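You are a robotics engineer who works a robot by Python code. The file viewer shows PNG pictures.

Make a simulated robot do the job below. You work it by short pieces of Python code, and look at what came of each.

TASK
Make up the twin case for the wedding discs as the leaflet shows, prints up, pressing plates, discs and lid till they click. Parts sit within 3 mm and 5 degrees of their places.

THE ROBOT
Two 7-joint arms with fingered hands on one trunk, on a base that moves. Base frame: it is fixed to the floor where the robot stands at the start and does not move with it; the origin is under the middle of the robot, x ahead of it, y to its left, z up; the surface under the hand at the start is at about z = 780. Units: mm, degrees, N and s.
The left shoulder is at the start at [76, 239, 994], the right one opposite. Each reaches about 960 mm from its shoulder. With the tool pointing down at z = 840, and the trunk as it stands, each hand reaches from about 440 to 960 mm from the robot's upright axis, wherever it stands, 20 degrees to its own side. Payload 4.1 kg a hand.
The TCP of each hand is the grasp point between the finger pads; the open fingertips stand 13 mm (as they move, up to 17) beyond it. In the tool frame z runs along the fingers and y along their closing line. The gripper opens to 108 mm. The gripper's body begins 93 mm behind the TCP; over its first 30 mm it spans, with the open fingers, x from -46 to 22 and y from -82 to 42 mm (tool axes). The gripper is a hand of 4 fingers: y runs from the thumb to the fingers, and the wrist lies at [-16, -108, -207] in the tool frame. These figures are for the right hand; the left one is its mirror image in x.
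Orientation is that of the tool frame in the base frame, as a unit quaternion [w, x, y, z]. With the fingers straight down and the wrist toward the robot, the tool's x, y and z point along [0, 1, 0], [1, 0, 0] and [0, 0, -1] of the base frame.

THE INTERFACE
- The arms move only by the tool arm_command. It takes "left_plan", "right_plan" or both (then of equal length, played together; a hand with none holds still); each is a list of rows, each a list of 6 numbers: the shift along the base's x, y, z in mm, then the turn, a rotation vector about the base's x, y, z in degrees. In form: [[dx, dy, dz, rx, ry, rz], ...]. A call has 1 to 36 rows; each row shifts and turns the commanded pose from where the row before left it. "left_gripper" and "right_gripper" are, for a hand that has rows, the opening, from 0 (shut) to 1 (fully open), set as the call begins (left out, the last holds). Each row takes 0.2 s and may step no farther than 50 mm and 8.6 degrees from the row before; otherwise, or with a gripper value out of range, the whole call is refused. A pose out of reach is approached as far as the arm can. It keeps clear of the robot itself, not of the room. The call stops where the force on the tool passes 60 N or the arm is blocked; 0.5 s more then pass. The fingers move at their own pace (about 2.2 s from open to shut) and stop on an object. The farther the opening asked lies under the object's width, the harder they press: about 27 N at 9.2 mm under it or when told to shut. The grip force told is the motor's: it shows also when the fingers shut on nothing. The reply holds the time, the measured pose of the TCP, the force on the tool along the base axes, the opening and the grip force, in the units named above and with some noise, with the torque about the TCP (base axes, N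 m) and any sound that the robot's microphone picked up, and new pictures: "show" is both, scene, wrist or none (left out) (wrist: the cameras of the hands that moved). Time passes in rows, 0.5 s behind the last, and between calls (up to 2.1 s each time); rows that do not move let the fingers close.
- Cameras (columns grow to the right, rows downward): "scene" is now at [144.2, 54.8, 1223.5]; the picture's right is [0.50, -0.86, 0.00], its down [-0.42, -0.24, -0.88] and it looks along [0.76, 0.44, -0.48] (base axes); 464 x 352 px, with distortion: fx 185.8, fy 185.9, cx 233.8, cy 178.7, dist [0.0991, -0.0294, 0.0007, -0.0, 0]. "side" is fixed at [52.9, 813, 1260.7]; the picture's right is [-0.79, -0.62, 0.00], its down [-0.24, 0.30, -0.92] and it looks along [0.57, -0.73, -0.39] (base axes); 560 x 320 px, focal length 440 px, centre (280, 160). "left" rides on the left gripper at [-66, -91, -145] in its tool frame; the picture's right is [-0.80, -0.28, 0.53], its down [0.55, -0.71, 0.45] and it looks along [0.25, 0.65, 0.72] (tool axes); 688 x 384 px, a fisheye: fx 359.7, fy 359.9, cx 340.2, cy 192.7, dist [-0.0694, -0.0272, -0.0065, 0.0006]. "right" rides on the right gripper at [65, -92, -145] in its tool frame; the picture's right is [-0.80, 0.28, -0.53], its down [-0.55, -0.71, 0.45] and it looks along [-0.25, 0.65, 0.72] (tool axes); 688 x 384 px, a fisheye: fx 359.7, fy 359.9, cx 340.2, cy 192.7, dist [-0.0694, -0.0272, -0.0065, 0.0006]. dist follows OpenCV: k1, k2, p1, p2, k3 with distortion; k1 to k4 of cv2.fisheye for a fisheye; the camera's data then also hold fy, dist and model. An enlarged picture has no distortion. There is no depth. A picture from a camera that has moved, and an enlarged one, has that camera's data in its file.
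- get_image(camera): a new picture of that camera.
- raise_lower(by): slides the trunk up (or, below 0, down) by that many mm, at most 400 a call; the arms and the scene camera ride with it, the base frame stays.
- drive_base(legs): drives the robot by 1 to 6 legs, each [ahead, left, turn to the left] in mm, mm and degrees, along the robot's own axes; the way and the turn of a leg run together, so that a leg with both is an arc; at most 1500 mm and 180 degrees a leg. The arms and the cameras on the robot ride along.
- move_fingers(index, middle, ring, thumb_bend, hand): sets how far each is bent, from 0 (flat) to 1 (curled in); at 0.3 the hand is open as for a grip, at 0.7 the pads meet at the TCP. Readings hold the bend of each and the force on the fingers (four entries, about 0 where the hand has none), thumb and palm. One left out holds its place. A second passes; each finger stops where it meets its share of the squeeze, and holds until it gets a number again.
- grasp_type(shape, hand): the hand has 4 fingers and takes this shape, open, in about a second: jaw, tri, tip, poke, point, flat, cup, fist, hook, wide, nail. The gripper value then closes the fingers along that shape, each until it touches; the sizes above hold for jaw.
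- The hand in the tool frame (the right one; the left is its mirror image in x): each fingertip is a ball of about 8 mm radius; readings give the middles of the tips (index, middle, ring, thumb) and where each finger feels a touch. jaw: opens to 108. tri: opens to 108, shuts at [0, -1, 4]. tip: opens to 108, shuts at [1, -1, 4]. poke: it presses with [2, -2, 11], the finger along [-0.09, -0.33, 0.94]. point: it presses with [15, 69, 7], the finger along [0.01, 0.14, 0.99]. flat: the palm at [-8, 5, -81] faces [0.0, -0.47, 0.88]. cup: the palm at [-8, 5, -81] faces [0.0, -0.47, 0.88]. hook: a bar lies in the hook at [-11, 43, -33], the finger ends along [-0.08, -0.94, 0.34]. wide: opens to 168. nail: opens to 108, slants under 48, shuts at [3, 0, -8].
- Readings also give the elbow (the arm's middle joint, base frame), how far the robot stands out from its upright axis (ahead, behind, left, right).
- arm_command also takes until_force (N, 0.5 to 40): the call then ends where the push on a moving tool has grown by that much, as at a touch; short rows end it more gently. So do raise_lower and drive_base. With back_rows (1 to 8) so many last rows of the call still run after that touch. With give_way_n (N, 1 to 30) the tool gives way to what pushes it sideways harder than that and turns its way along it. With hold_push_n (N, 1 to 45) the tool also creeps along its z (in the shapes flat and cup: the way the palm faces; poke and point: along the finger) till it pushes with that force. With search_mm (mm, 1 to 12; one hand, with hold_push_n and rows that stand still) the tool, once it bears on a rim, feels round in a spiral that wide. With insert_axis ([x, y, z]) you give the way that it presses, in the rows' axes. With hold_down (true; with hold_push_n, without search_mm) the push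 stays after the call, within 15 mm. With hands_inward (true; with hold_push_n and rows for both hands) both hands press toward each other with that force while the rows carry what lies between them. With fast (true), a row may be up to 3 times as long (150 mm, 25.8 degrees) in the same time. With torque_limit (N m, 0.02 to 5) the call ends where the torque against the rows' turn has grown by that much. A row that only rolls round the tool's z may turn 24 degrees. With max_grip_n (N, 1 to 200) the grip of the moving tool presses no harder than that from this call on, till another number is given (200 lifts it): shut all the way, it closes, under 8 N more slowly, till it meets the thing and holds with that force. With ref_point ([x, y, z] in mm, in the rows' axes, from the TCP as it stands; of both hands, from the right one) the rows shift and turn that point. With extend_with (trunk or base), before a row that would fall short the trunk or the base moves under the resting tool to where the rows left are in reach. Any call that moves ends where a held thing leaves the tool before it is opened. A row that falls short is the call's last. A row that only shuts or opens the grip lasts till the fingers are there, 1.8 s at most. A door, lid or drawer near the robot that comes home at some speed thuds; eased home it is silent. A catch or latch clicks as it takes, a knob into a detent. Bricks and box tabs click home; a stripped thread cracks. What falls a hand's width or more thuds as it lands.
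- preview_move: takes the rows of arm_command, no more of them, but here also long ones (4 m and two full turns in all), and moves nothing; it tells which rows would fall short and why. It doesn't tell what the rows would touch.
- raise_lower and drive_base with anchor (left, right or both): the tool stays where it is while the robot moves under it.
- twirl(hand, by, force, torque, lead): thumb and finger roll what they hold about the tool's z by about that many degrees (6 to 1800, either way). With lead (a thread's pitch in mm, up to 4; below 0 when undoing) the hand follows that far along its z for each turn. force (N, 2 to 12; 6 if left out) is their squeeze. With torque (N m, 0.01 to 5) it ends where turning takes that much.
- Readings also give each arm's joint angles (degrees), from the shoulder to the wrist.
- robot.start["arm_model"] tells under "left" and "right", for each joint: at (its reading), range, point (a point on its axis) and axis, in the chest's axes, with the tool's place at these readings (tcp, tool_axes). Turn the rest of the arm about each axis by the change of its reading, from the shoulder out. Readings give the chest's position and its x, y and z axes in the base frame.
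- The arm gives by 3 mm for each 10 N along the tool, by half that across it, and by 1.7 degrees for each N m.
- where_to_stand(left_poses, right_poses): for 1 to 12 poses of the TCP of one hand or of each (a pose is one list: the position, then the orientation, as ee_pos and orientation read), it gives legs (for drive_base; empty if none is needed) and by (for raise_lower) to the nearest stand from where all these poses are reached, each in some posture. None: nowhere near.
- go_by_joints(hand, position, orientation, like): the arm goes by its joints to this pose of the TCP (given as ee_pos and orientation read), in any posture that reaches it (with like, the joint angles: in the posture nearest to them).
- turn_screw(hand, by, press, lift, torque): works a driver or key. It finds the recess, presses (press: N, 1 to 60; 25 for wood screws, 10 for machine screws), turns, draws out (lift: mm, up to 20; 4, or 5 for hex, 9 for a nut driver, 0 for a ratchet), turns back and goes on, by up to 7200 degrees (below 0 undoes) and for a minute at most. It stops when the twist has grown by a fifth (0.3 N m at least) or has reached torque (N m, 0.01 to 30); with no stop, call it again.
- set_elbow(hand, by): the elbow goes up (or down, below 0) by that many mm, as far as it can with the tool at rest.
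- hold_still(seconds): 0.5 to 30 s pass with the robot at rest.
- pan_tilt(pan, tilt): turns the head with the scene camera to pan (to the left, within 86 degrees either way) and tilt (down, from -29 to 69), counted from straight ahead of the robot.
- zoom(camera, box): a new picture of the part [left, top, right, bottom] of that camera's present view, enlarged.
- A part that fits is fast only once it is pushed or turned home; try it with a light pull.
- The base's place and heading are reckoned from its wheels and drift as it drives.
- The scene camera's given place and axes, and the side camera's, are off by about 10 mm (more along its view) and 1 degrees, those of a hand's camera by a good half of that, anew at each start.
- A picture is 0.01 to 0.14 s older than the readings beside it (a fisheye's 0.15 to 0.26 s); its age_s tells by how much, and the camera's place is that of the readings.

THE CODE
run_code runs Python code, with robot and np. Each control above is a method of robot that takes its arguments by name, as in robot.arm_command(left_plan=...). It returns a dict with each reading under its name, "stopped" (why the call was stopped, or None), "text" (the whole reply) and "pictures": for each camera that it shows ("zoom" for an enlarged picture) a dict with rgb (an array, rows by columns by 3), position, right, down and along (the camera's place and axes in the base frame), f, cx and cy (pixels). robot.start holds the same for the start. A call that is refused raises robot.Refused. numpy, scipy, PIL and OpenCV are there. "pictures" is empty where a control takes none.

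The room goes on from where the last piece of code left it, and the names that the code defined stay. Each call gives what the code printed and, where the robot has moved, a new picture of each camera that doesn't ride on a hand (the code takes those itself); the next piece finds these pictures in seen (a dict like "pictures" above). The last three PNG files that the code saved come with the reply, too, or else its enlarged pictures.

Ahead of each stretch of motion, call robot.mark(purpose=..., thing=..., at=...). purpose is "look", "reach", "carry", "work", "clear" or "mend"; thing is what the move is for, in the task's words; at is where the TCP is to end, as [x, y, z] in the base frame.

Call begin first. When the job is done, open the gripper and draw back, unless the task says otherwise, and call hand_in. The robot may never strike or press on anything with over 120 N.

Request:
begin()

```text
The code runs in /workdir/runs/start0.
clock: 0.0
left_ee_pos: [463.3, 490.8, 1089.6]
left_orientation: [0.0, 0.708, 0.707, -0.001]
left_ft_force: [0.8, -0.5, -0.3]
left_wrist_torque: [-0.03, -0.01, -0.01]
left_finger_gap: 107.6
left_finger_force: 0.1
left_shape: jaw
left_bend: [0.3, 0.3, 0.3, 0.3]
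left_finger forces: [0.1, 0.0, 0.0, 0.0, 0.0, 0.1]
left_fingertips: [[-8.8, 61.3, 4.4], [10.3, 62.3, 4.7], [27.9, 61.8, -0.5], [6.0, -61.0, 1.5]]
left_joint angles: [16.4, 98.4, 30.2, 116.8, 98.8, -95.4, 34.9]
left_elbow: [115.5, 615.0, 1076.5]
right_ee_pos: [561.1, 38.5, 1032.6]
right_orientation: [0.0, 0.707, 0.708, -0.001]
right_ft_force: [0.0, 0.1, 0.0]
right_wrist_torque: [-0.02, 0.02, 0.0]
right_finger_gap: 107.6
right_finger_force: 0.0
right_shape: jaw
right_bend: [0.3, 0.3, 0.3, 0.3]
right_finger forces: [0.0, 0.1, 0.1, 0.0, 0.1, 0.0]
right_fingertips: [[9.0, 60.7, 4.6], [-9.7, 61.7, 3.1], [-27.9, 61.9, -0.2], [-7.2, -60.4, 1.6]]
right_joint angles: [110.2, 40.2, -64.7, 93.2, -100.5, 95.8, -104.4]
right_elbow: [428.4, -309.2, 1191.4]
trunk travel left (down, up): [-500.0, 440.0]
robot x, y, heading: [-0.8, -0.7, 0.0]
stands out: [643.0, 289.0, 688.0, 372.0]
chest position: [4.1, 2.8, 993.1]
chest axes: [[1.0, 0.0, -0.0033], [0.0, 1.0, -0.0019], [0.0033, 0.0019, 1.0]]
head pan, tilt: [30.2, 28.6]
at 0 s; pictures: scene, side
```

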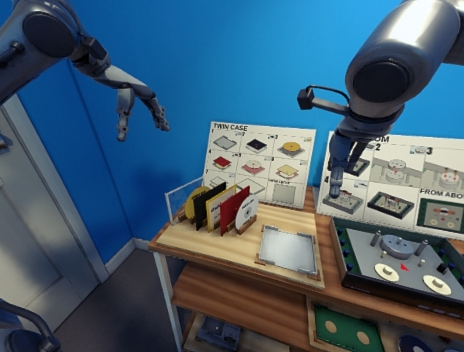

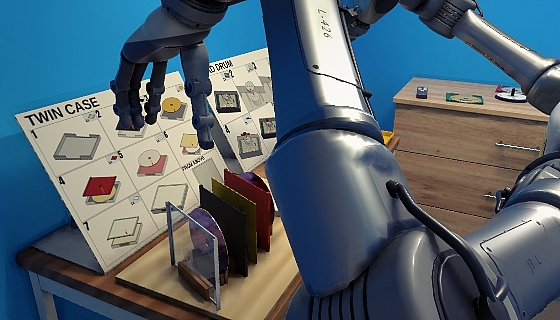

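```python
from PIL import Image
import cv2, os
def save(p,name,scale=1):
    im=Image.fromarray(p['rgb'].astype(np.uint8))
    if scale!=1: im=im.resize((int(im.width*scale),int(im.height*scale)),Image.LANCZOS)
    im.save(name)
print(robot.start.keys())
r=robot.zoom(camera='scene',box=[195,110,325,215]); z1=r['pictures']['zoom']; print(z1['rgb'].shape, {k:v for k,v in z1.items() if k!='rgb'})
save(z1,'z1.png')
r=robot.zoom(camera='scene',box=[150,160,270,250]); z2=r['pictures']['zoom']; save(z2,'z2.png')
r=robot.zoom(camera='scene',box=[240,205,340,295]); z3=r['pictures']['zoom']; save(z3,'z3.png')
```

```text
dict_keys(['stopped', 'text', 'clock', 'left_ee_pos', 'left_orientation', 'left_ft_force', 'left_wrist_torque', 'left_finger_gap', 'left_finger_force', 'left_shape', 'left_bend', 'left_finger forces', 'left_fingertips', 'left_joint angles', 'left_elbow', 'right_ee_pos', 'right_orientation', 'right_ft_force', 'right_wrist_torque', 'right_finger_gap', 'right_finger_force', 'right_shape', 'right_bend', 'right_finger forces', 'right_fingertips', 'right_joint angles', 'right_elbow', 'trunk travel left (down, up)', 'robot x, y, heading', 'stands out', 'chest position', 'chest axes', 'head pan, tilt', 'pictures', 'arm_model'])
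(354, 464, 3) {'position': array([ 144.2,   54.8, 1223.5]), 'right': array([ 0.5029, -0.8644,  0.    ]), 'down': array([-0.416 , -0.242 , -0.8766]), 'along': array([ 0.7577,  0.4408, -0.4813]), 'f': 634.1, 'cx': 145.5, 'cy': 231.3, 'age_s': 0.036}
at 0 s; pictures: z1.png, z2.png, z3.png
```

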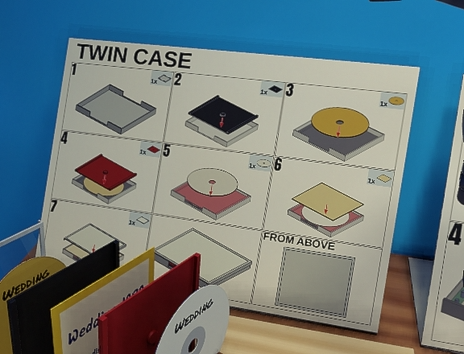

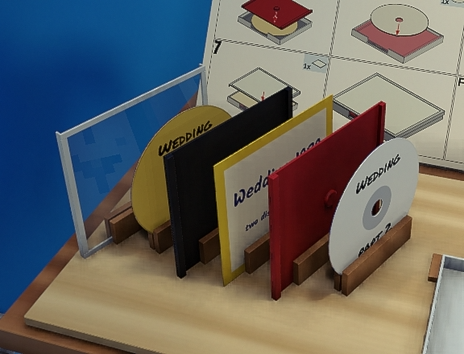

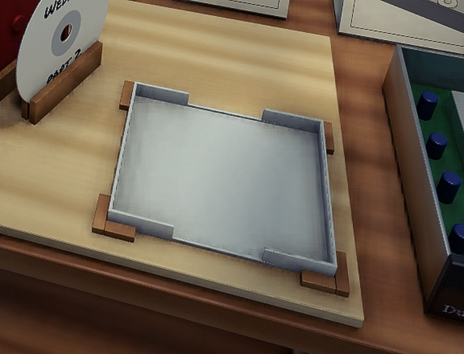

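```python
def zs(cam,box,name,scale=2):
    r=robot.zoom(camera=cam,box=box); z=r['pictures']['zoom']; save(z,name,scale); return z
a=zs('scene',[208,122,272,172],'a.png')
b=zs('scene',[255,125,319,175],'b.png')
c=zs('scene',[203,155,267,205],'c.png')
```

```text
at 0 s; pictures: a.png, b.png, c.png
```

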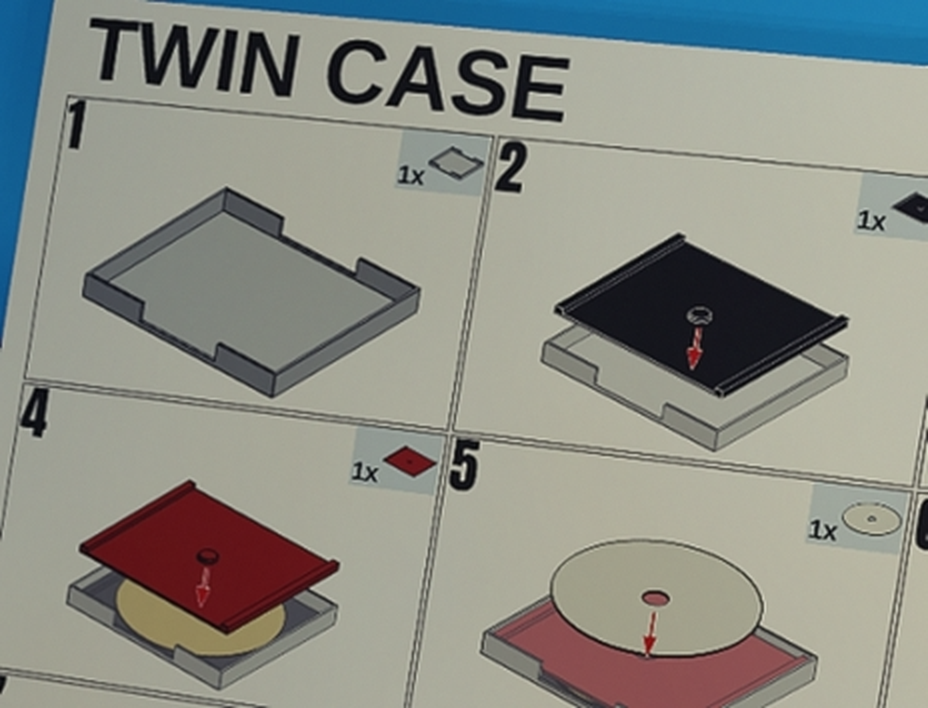

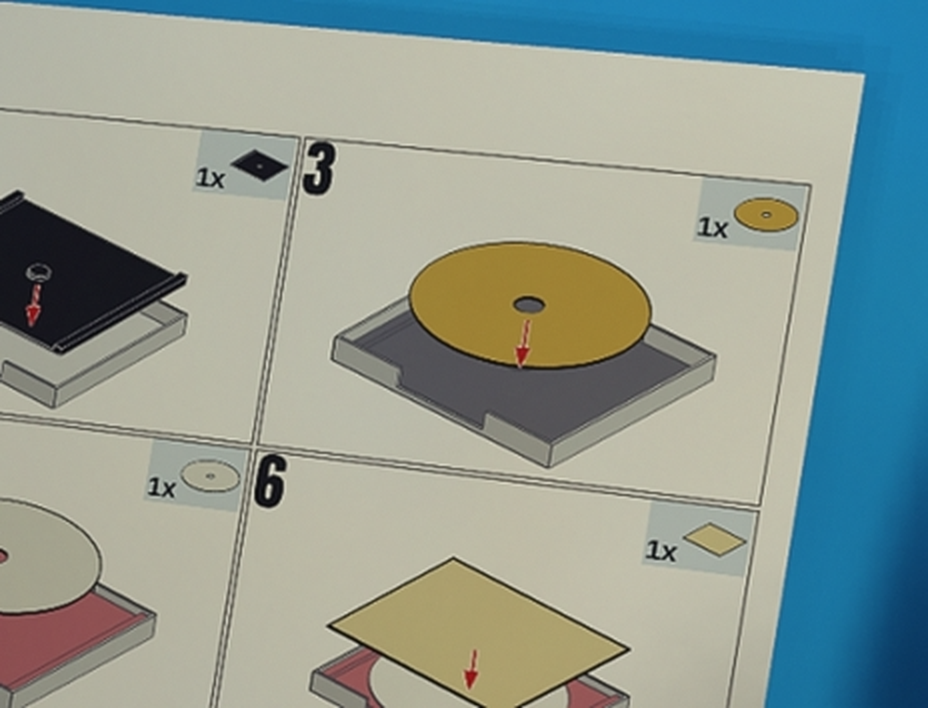

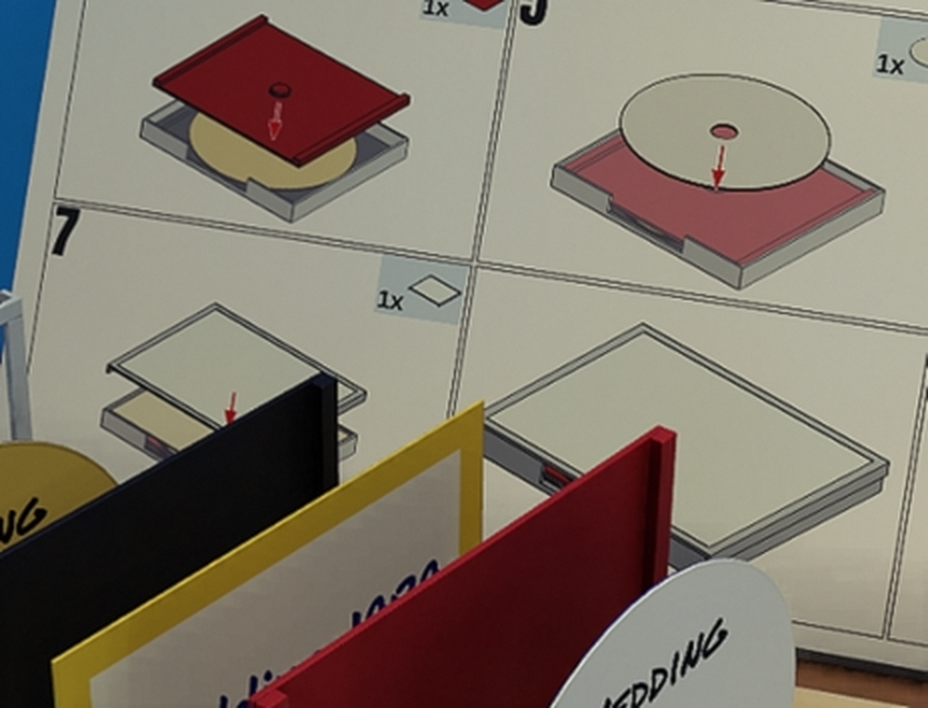

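```python
a=zs('side',[15,90,155,200],'a.png')
b=zs('side',[60,160,220,280],'b.png')
c=zs('side',[150,150,300,320],'c.png')
```

```text
at 0 s; pictures: a.png, b.png, c.png
```

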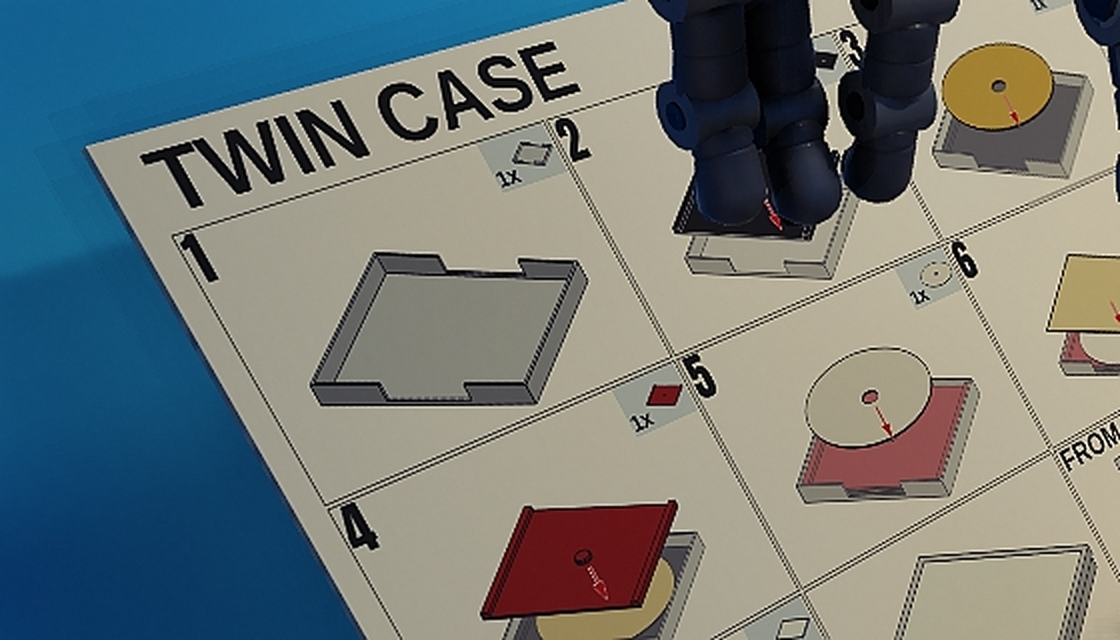

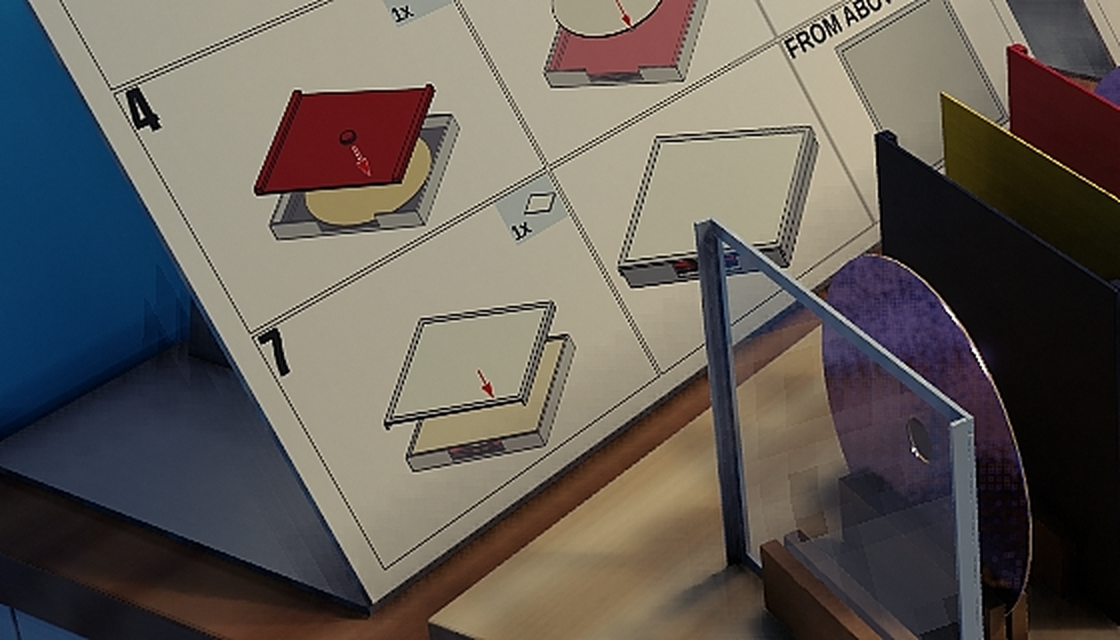

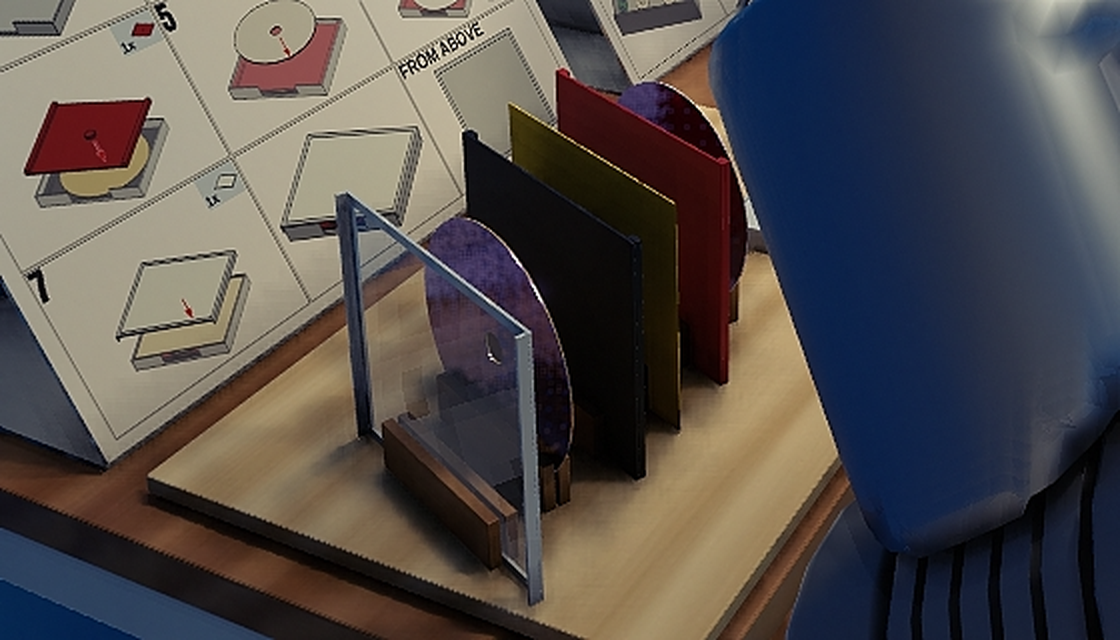

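```python
L0=robot.get_image(camera='left')['pictures']['left']; R0=robot.get_image(camera='right')['pictures']['right']
save(L0,'a.png',2); save(R0,'b.png',2)
for p in (L0,R0): print({k:v for k,v in p.items() if k!='rgb'})
print(robot.start['arm_model'])
S0=robot.get_image(camera='scene')['pictures']['scene']; save(S0,'c.png',3)
print({k:v for k,v in S0.items() if k!='rgb'})
```

```text
{'position': array([ 374.3,  425. , 1235. ]), 'right': array([-0.2809, -0.7998, -0.5305]), 'down': array([-0.7069,  0.5463, -0.4493]), 'along': array([ 0.6491,  0.2488, -0.7189]), 'f': 359.7, 'cx': 340.2, 'cy': 192.7, 'fy': 359.9, 'dist': array([-0.0694, -0.0272, -0.0065,  0.0006]), 'model': 'fisheye', 'age_s': 0.165}
{'position': array([ 469.3,  105.2, 1178. ]), 'right': array([ 0.2837, -0.7969,  0.5332]), 'down': array([-0.7059, -0.5499, -0.4464]), 'along': array([ 0.649 , -0.2498, -0.7186]), 'f': 359.7, 'cx': 340.2, 'cy': 192.7, 'fy': 359.9, 'dist': array([-0.0694, -0.0272, -0.0065,  0.0006]), 'model': 'fisheye', 'age_s': 0.21}
{'left': {'at': [16.42, 98.38, 30.19, 116.78, 98.78, -95.36, 34.86], 'range': [[-66.0, 170.0], [-23.0, 147.0], [-147.0, 147.0], [2.0, 144.0], [-164.0, 164.0], [-115.0, 115.0], [-172.0, 172.0]], 'point': [[66.7, 163.7, 0.8], [72.9, 237.1, 1.9], [77.8, 350.4, 19.5], [110.9, 610.6, 83.2], [184.5, 576.1, 157.7], [347.3, 501.4, 307.9], [380.7, 501.6, 264.2]], 'axis': [[0.001, -0.9548, -0.2974], [0.9583, -0.0841, 0.273], [-0.0428, -0.9872, -0.1538], [0.7261, 0.075, -0.6835], [-0.5934, 0.5706, -0.5678], [-0.4541, -0.8197, -0.3491], [-0.6063, -0.0029, 0.7953]], 'slides': [False, False, False, False, False, False, False], 'tcp': [456.7, 486.0, 101.5], 'tool_axes': [[-0.0006, 1.0, 0.0032], [1.0, 0.0006, 0.0056], [0.0056, 0.0032, -1.0]]}, 'right': {'at': [110.22, 40.17,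 -64.65, 93.18, -100.52, 95.84, -104.35], 'range': [[-66.0, 170.0], [-23.0, 147.0], [-147.0, 147.0], [2.0, 144.0], [-164.0, 164.0], [-115.0, 115.0], [-172.0, 172.0]], 'point': [[66.7, -167.6, 0.2], [87.0, -232.6, 28.1], [186.1, -264.7, 76.5], [423.0, -309.8, 197.6], [464.7, -215.2, 236.0], [444.6, 17.3, 250.1], [477.9, 17.4, 206.3]], 'axis': [[-0.001, -0.9559, 0.2937], [0.3485, -0.2756, -0.8959], [0.8625, -0.2798, 0.4216], [-0.472, -0.1447, 0.8696], [0.1342, 0.9632, 0.2331], [-0.7705, 0.2493, -0.5867], [0.6063, 0.0024, -0.7953]], 'slides': [False, False, False, False, False, False, False], 'tcp': [554.0, 34.1, 43.7], 'tool_axes': [[-0.0002, 1.0, 0.0028], [1.0, 0.0002, 0.0056], [0.0056, 0.0028, -1.0]]}}
{'position': array([ 144.2,   54.8, 1223.5]), 'right': array([ 0.5029, -0.8644,  0.    ]), 'down': array([-0.416 , -0.242 , -0.8766]), 'along': array([ 0.7577,  0.4408, -0.4813]), 'f': 185.8, 'cx': 233.8, 'cy': 178.7, 'fy': 185.9, 'dist': array([ 0.0991, -0.0294,  0.0007, -0.    ,  0.    ]), 'model': 'radial', 'age_s': 0.036}
at 0 s; pictures: a.png, b.png, c.png
```

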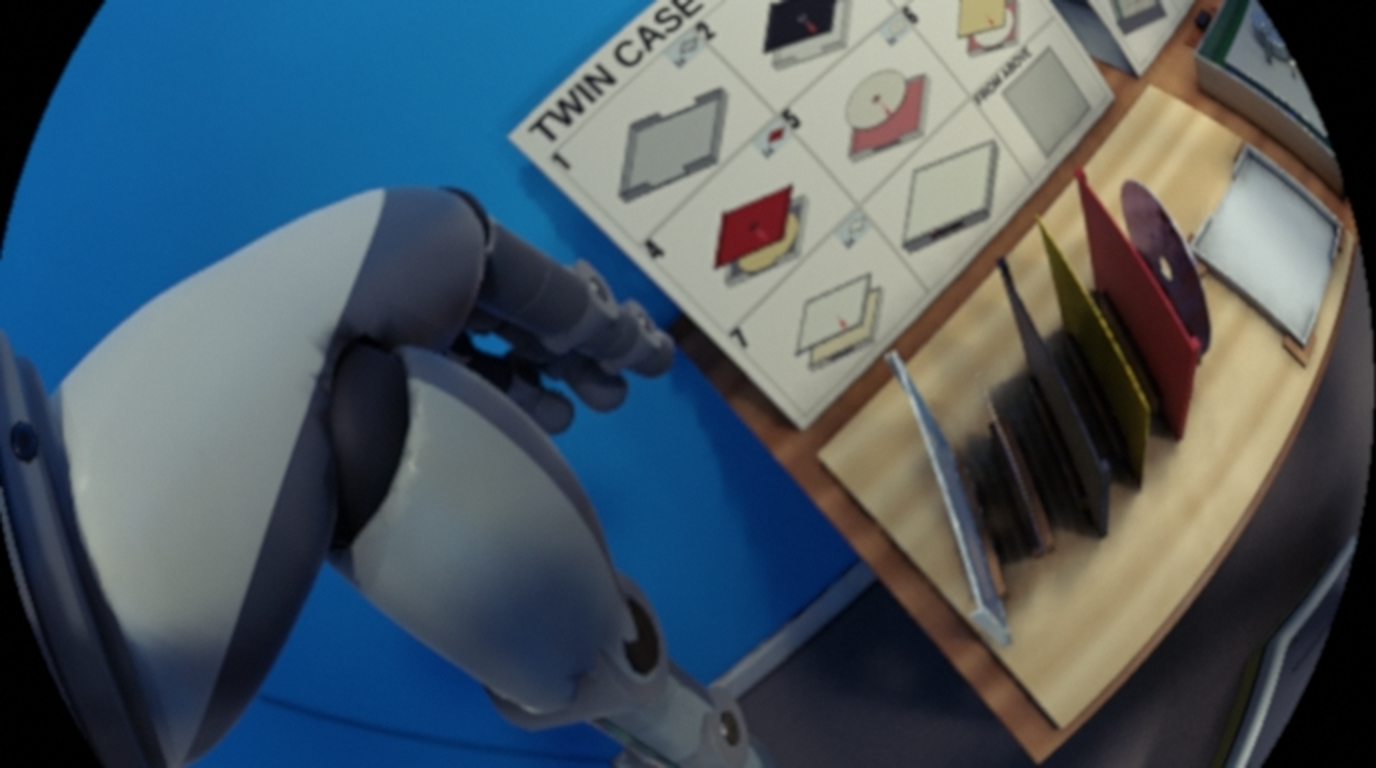

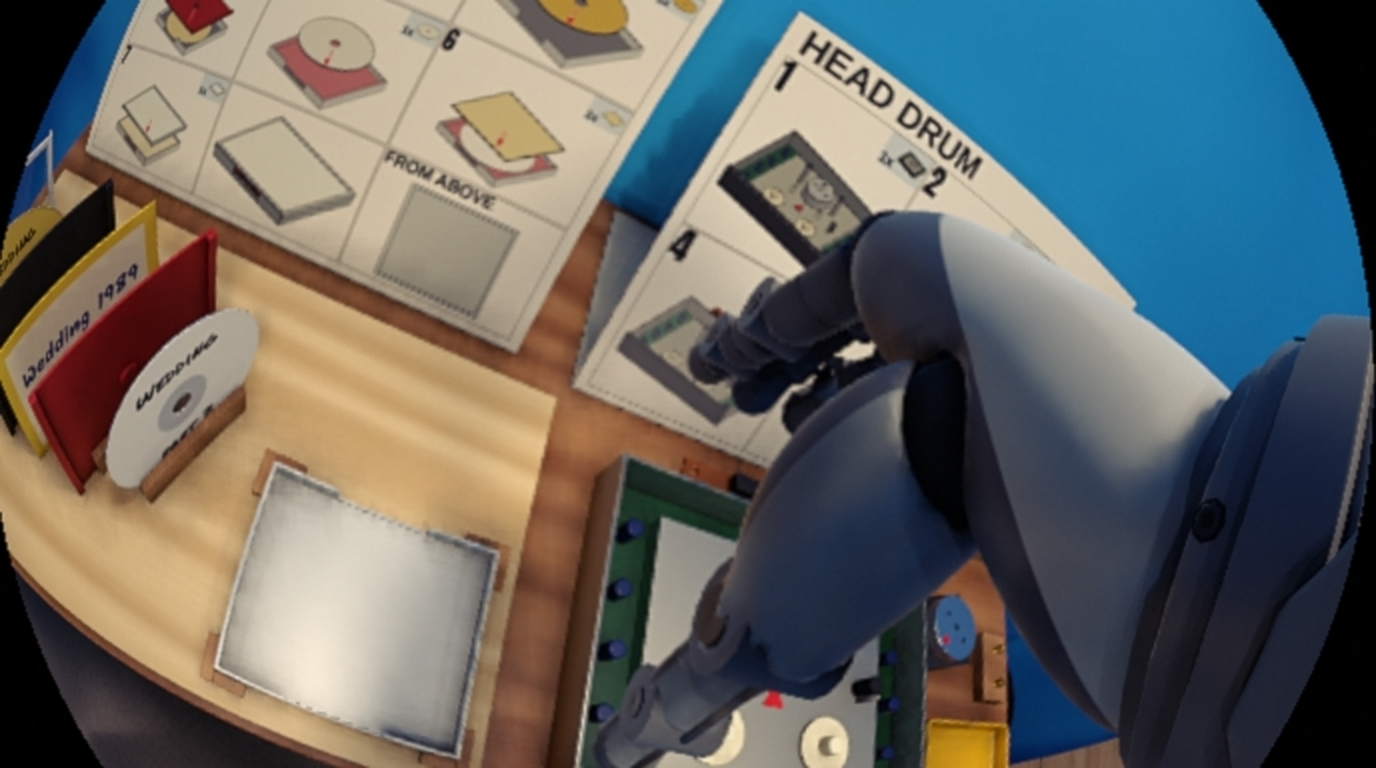

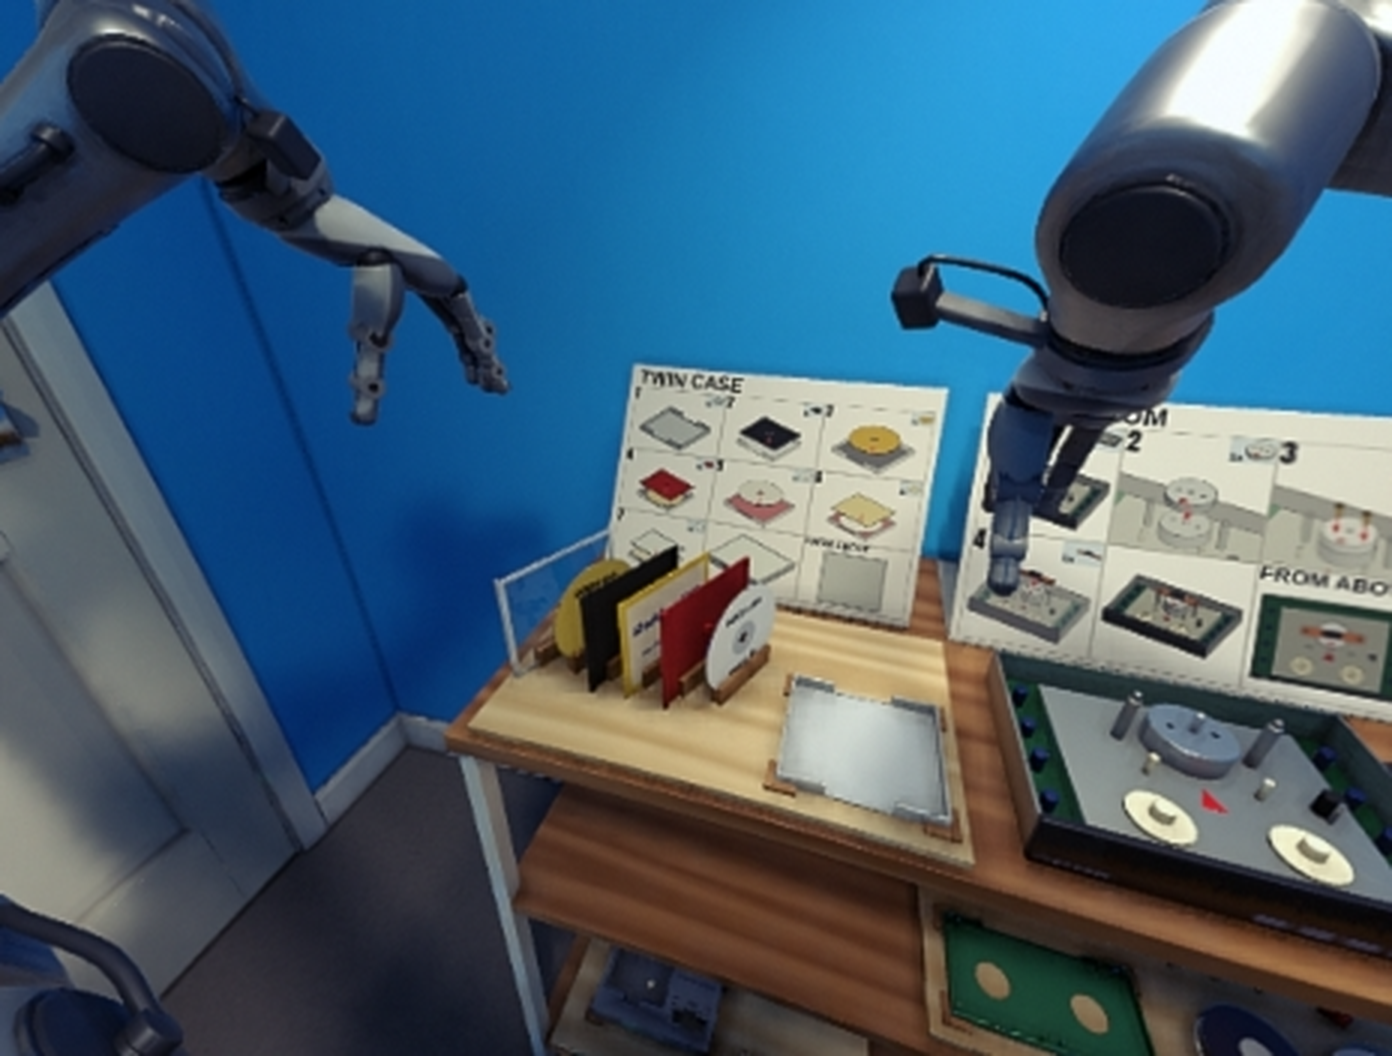

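```python
Z={}
Z['r_tray']=zs('right',[85,215,275,384],'a.png')
Z['r_rack']=zs('right',[0,80,150,260],'b.png')
Z['l_rack']=zs('left',[420,75,620,335],'c.png')
for k,p in Z.items(): print(k,p['rgb'].shape,{k:v for k,v in p.items() if k!='rgb'})
```

```text
r_tray (688, 688, 3) {'position': array([ 469.3,  105.2, 1178. ]), 'right': array([ 0.2837, -0.7969,  0.5332]), 'down': array([-0.7059, -0.5499, -0.4464]), 'along': array([ 0.649 , -0.2498, -0.7186]), 'f': 677.5, 'cx': 812.6, 'cy': 18.2, 'age_s': 0.21}
r_rack (688, 688, 3) {'position': array([ 469.3,  105.2, 1178. ]), 'right': array([ 0.2837, -0.7969,  0.5332]), 'down': array([-0.7059, -0.5499, -0.4464]), 'along': array([ 0.649 , -0.2498, -0.7186]), 'f': 160.4, 'cx': 343.9, 'cy': 343.9, 'age_s': 0.21}
l_rack (688, 688, 3) {'position': array([ 374.3,  425. , 1235. ]), 'right': array([-0.2809, -0.7998, -0.5305]), 'down': array([-0.7069,  0.5463, -0.4493]), 'along': array([ 0.6491,  0.2488, -0.7189]), 'f': 595.3, 'cx': -103.3, 'cy': 302.0, 'age_s': 0.165}
at 0 s; pictures: a.png, b.png, c.png
```

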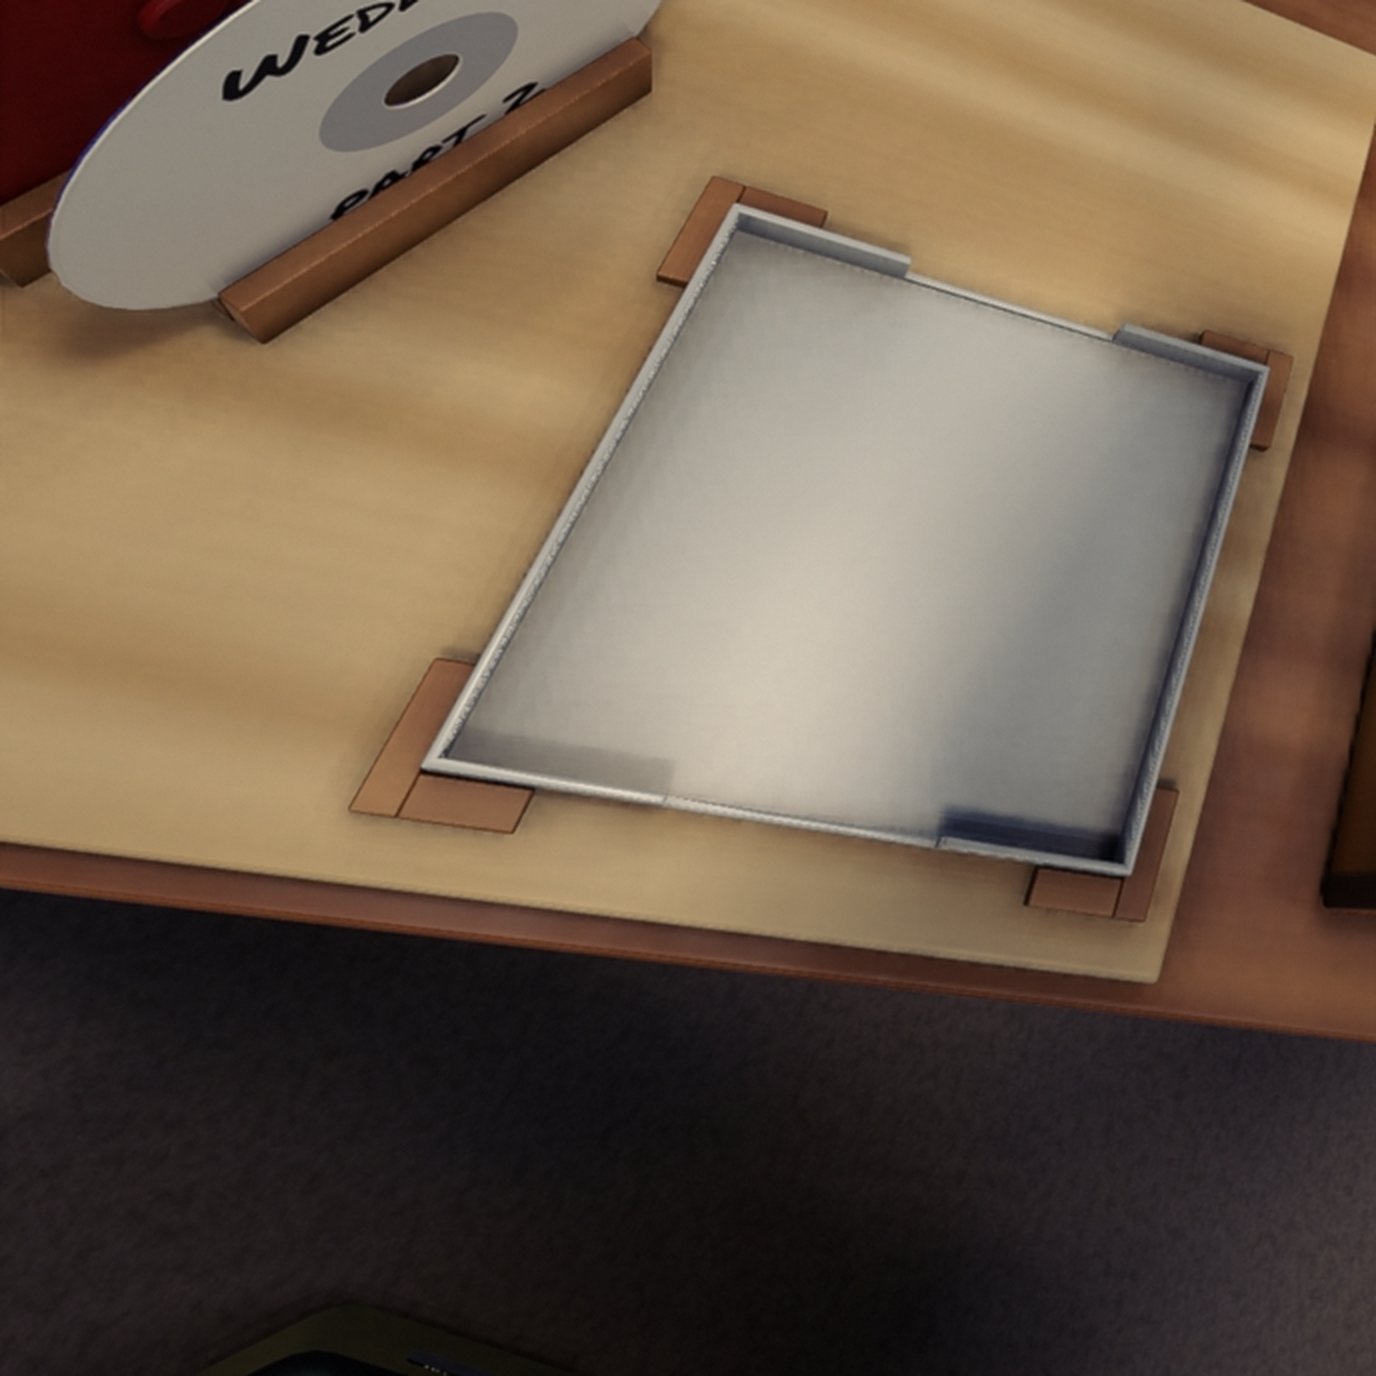

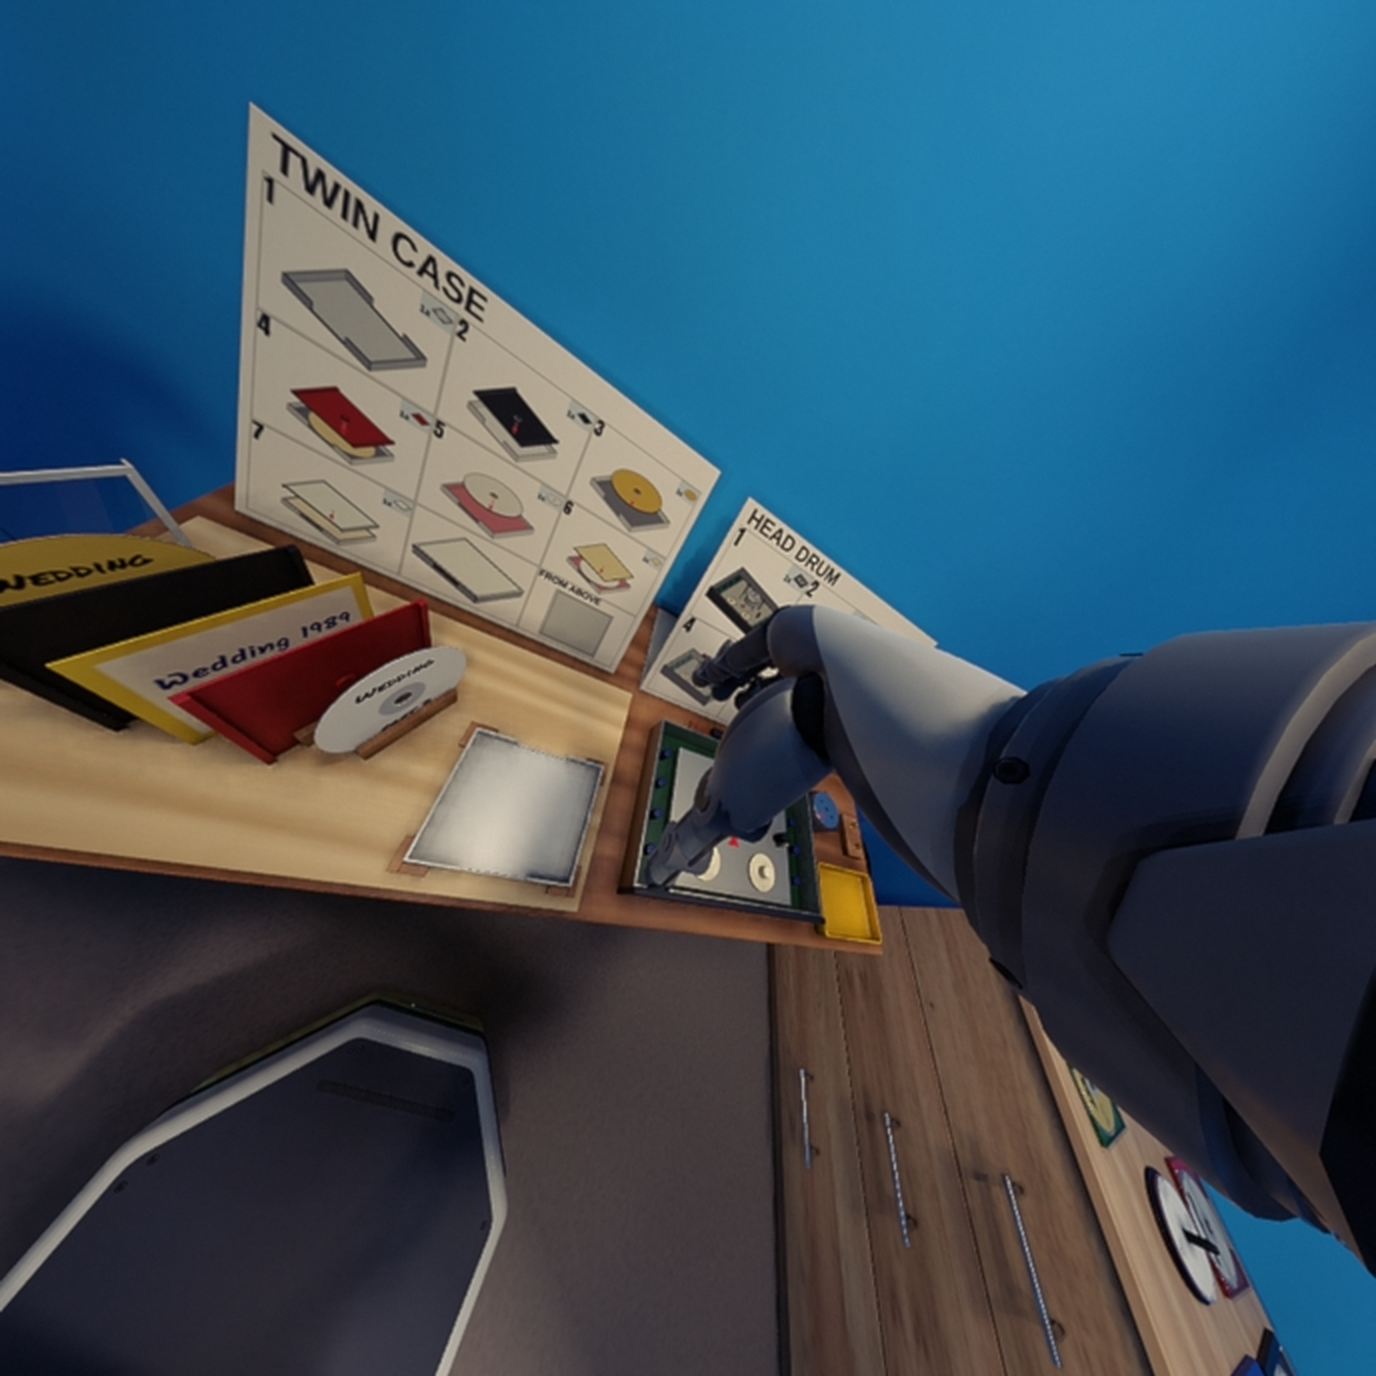

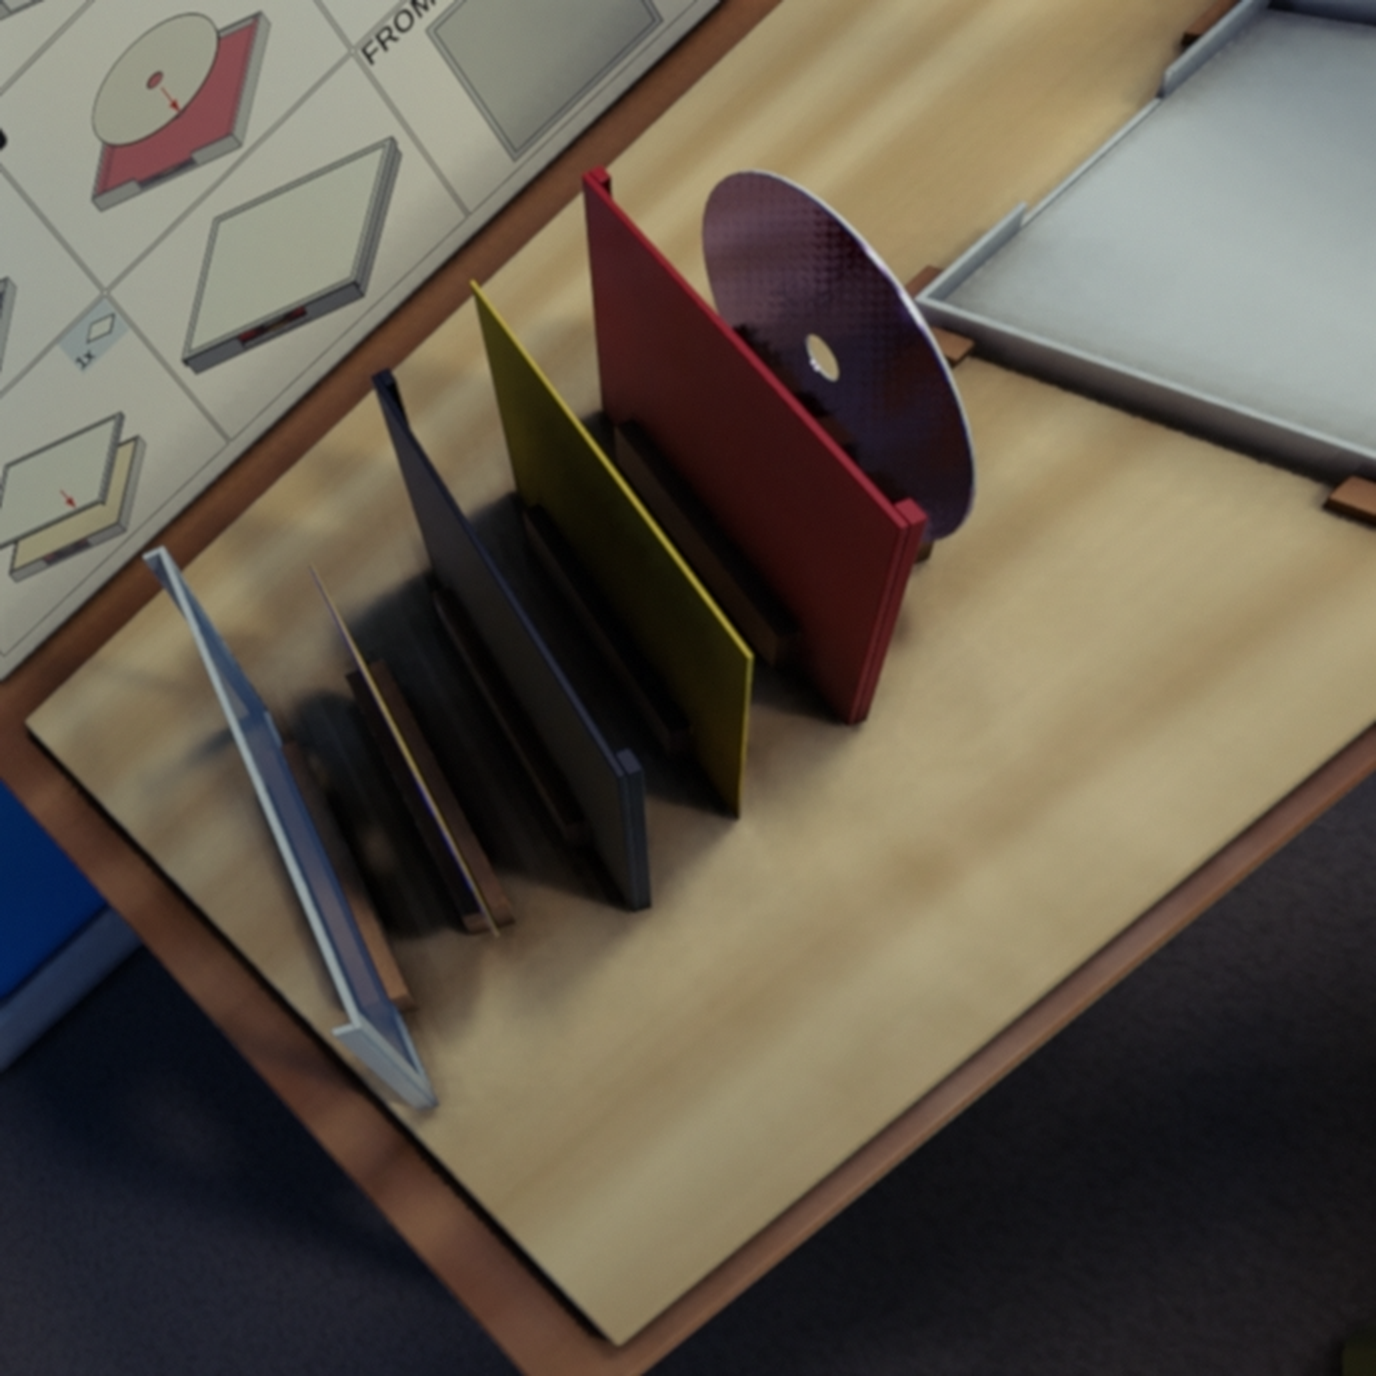

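```python
Z['l_tray']=zs('left',[575,55,680,190],'a.png')
Z['r_rack']=zs('right',[12,95,140,255],'b.png')
Z['s_rack']=zs('scene',[160,170,265,242],'c.png',3)
for k,p in Z.items(): print(k,p['rgb'].shape,p['f'],p['cx'],p['cy'])
```

```text
r_tray (688, 688, 3) 677.5 812.6 18.2
r_rack (688, 688, 3) 557.7 1046.7 408.3
l_rack (688, 688, 3) 595.3 -103.3 302.0
l_tray (688, 688, 3) 322.2 -3.2 690.9
s_rack (354, 464, 3) 830.1 325.0 56.9
at 0 s; pictures: a.png, b.png, c.png
```

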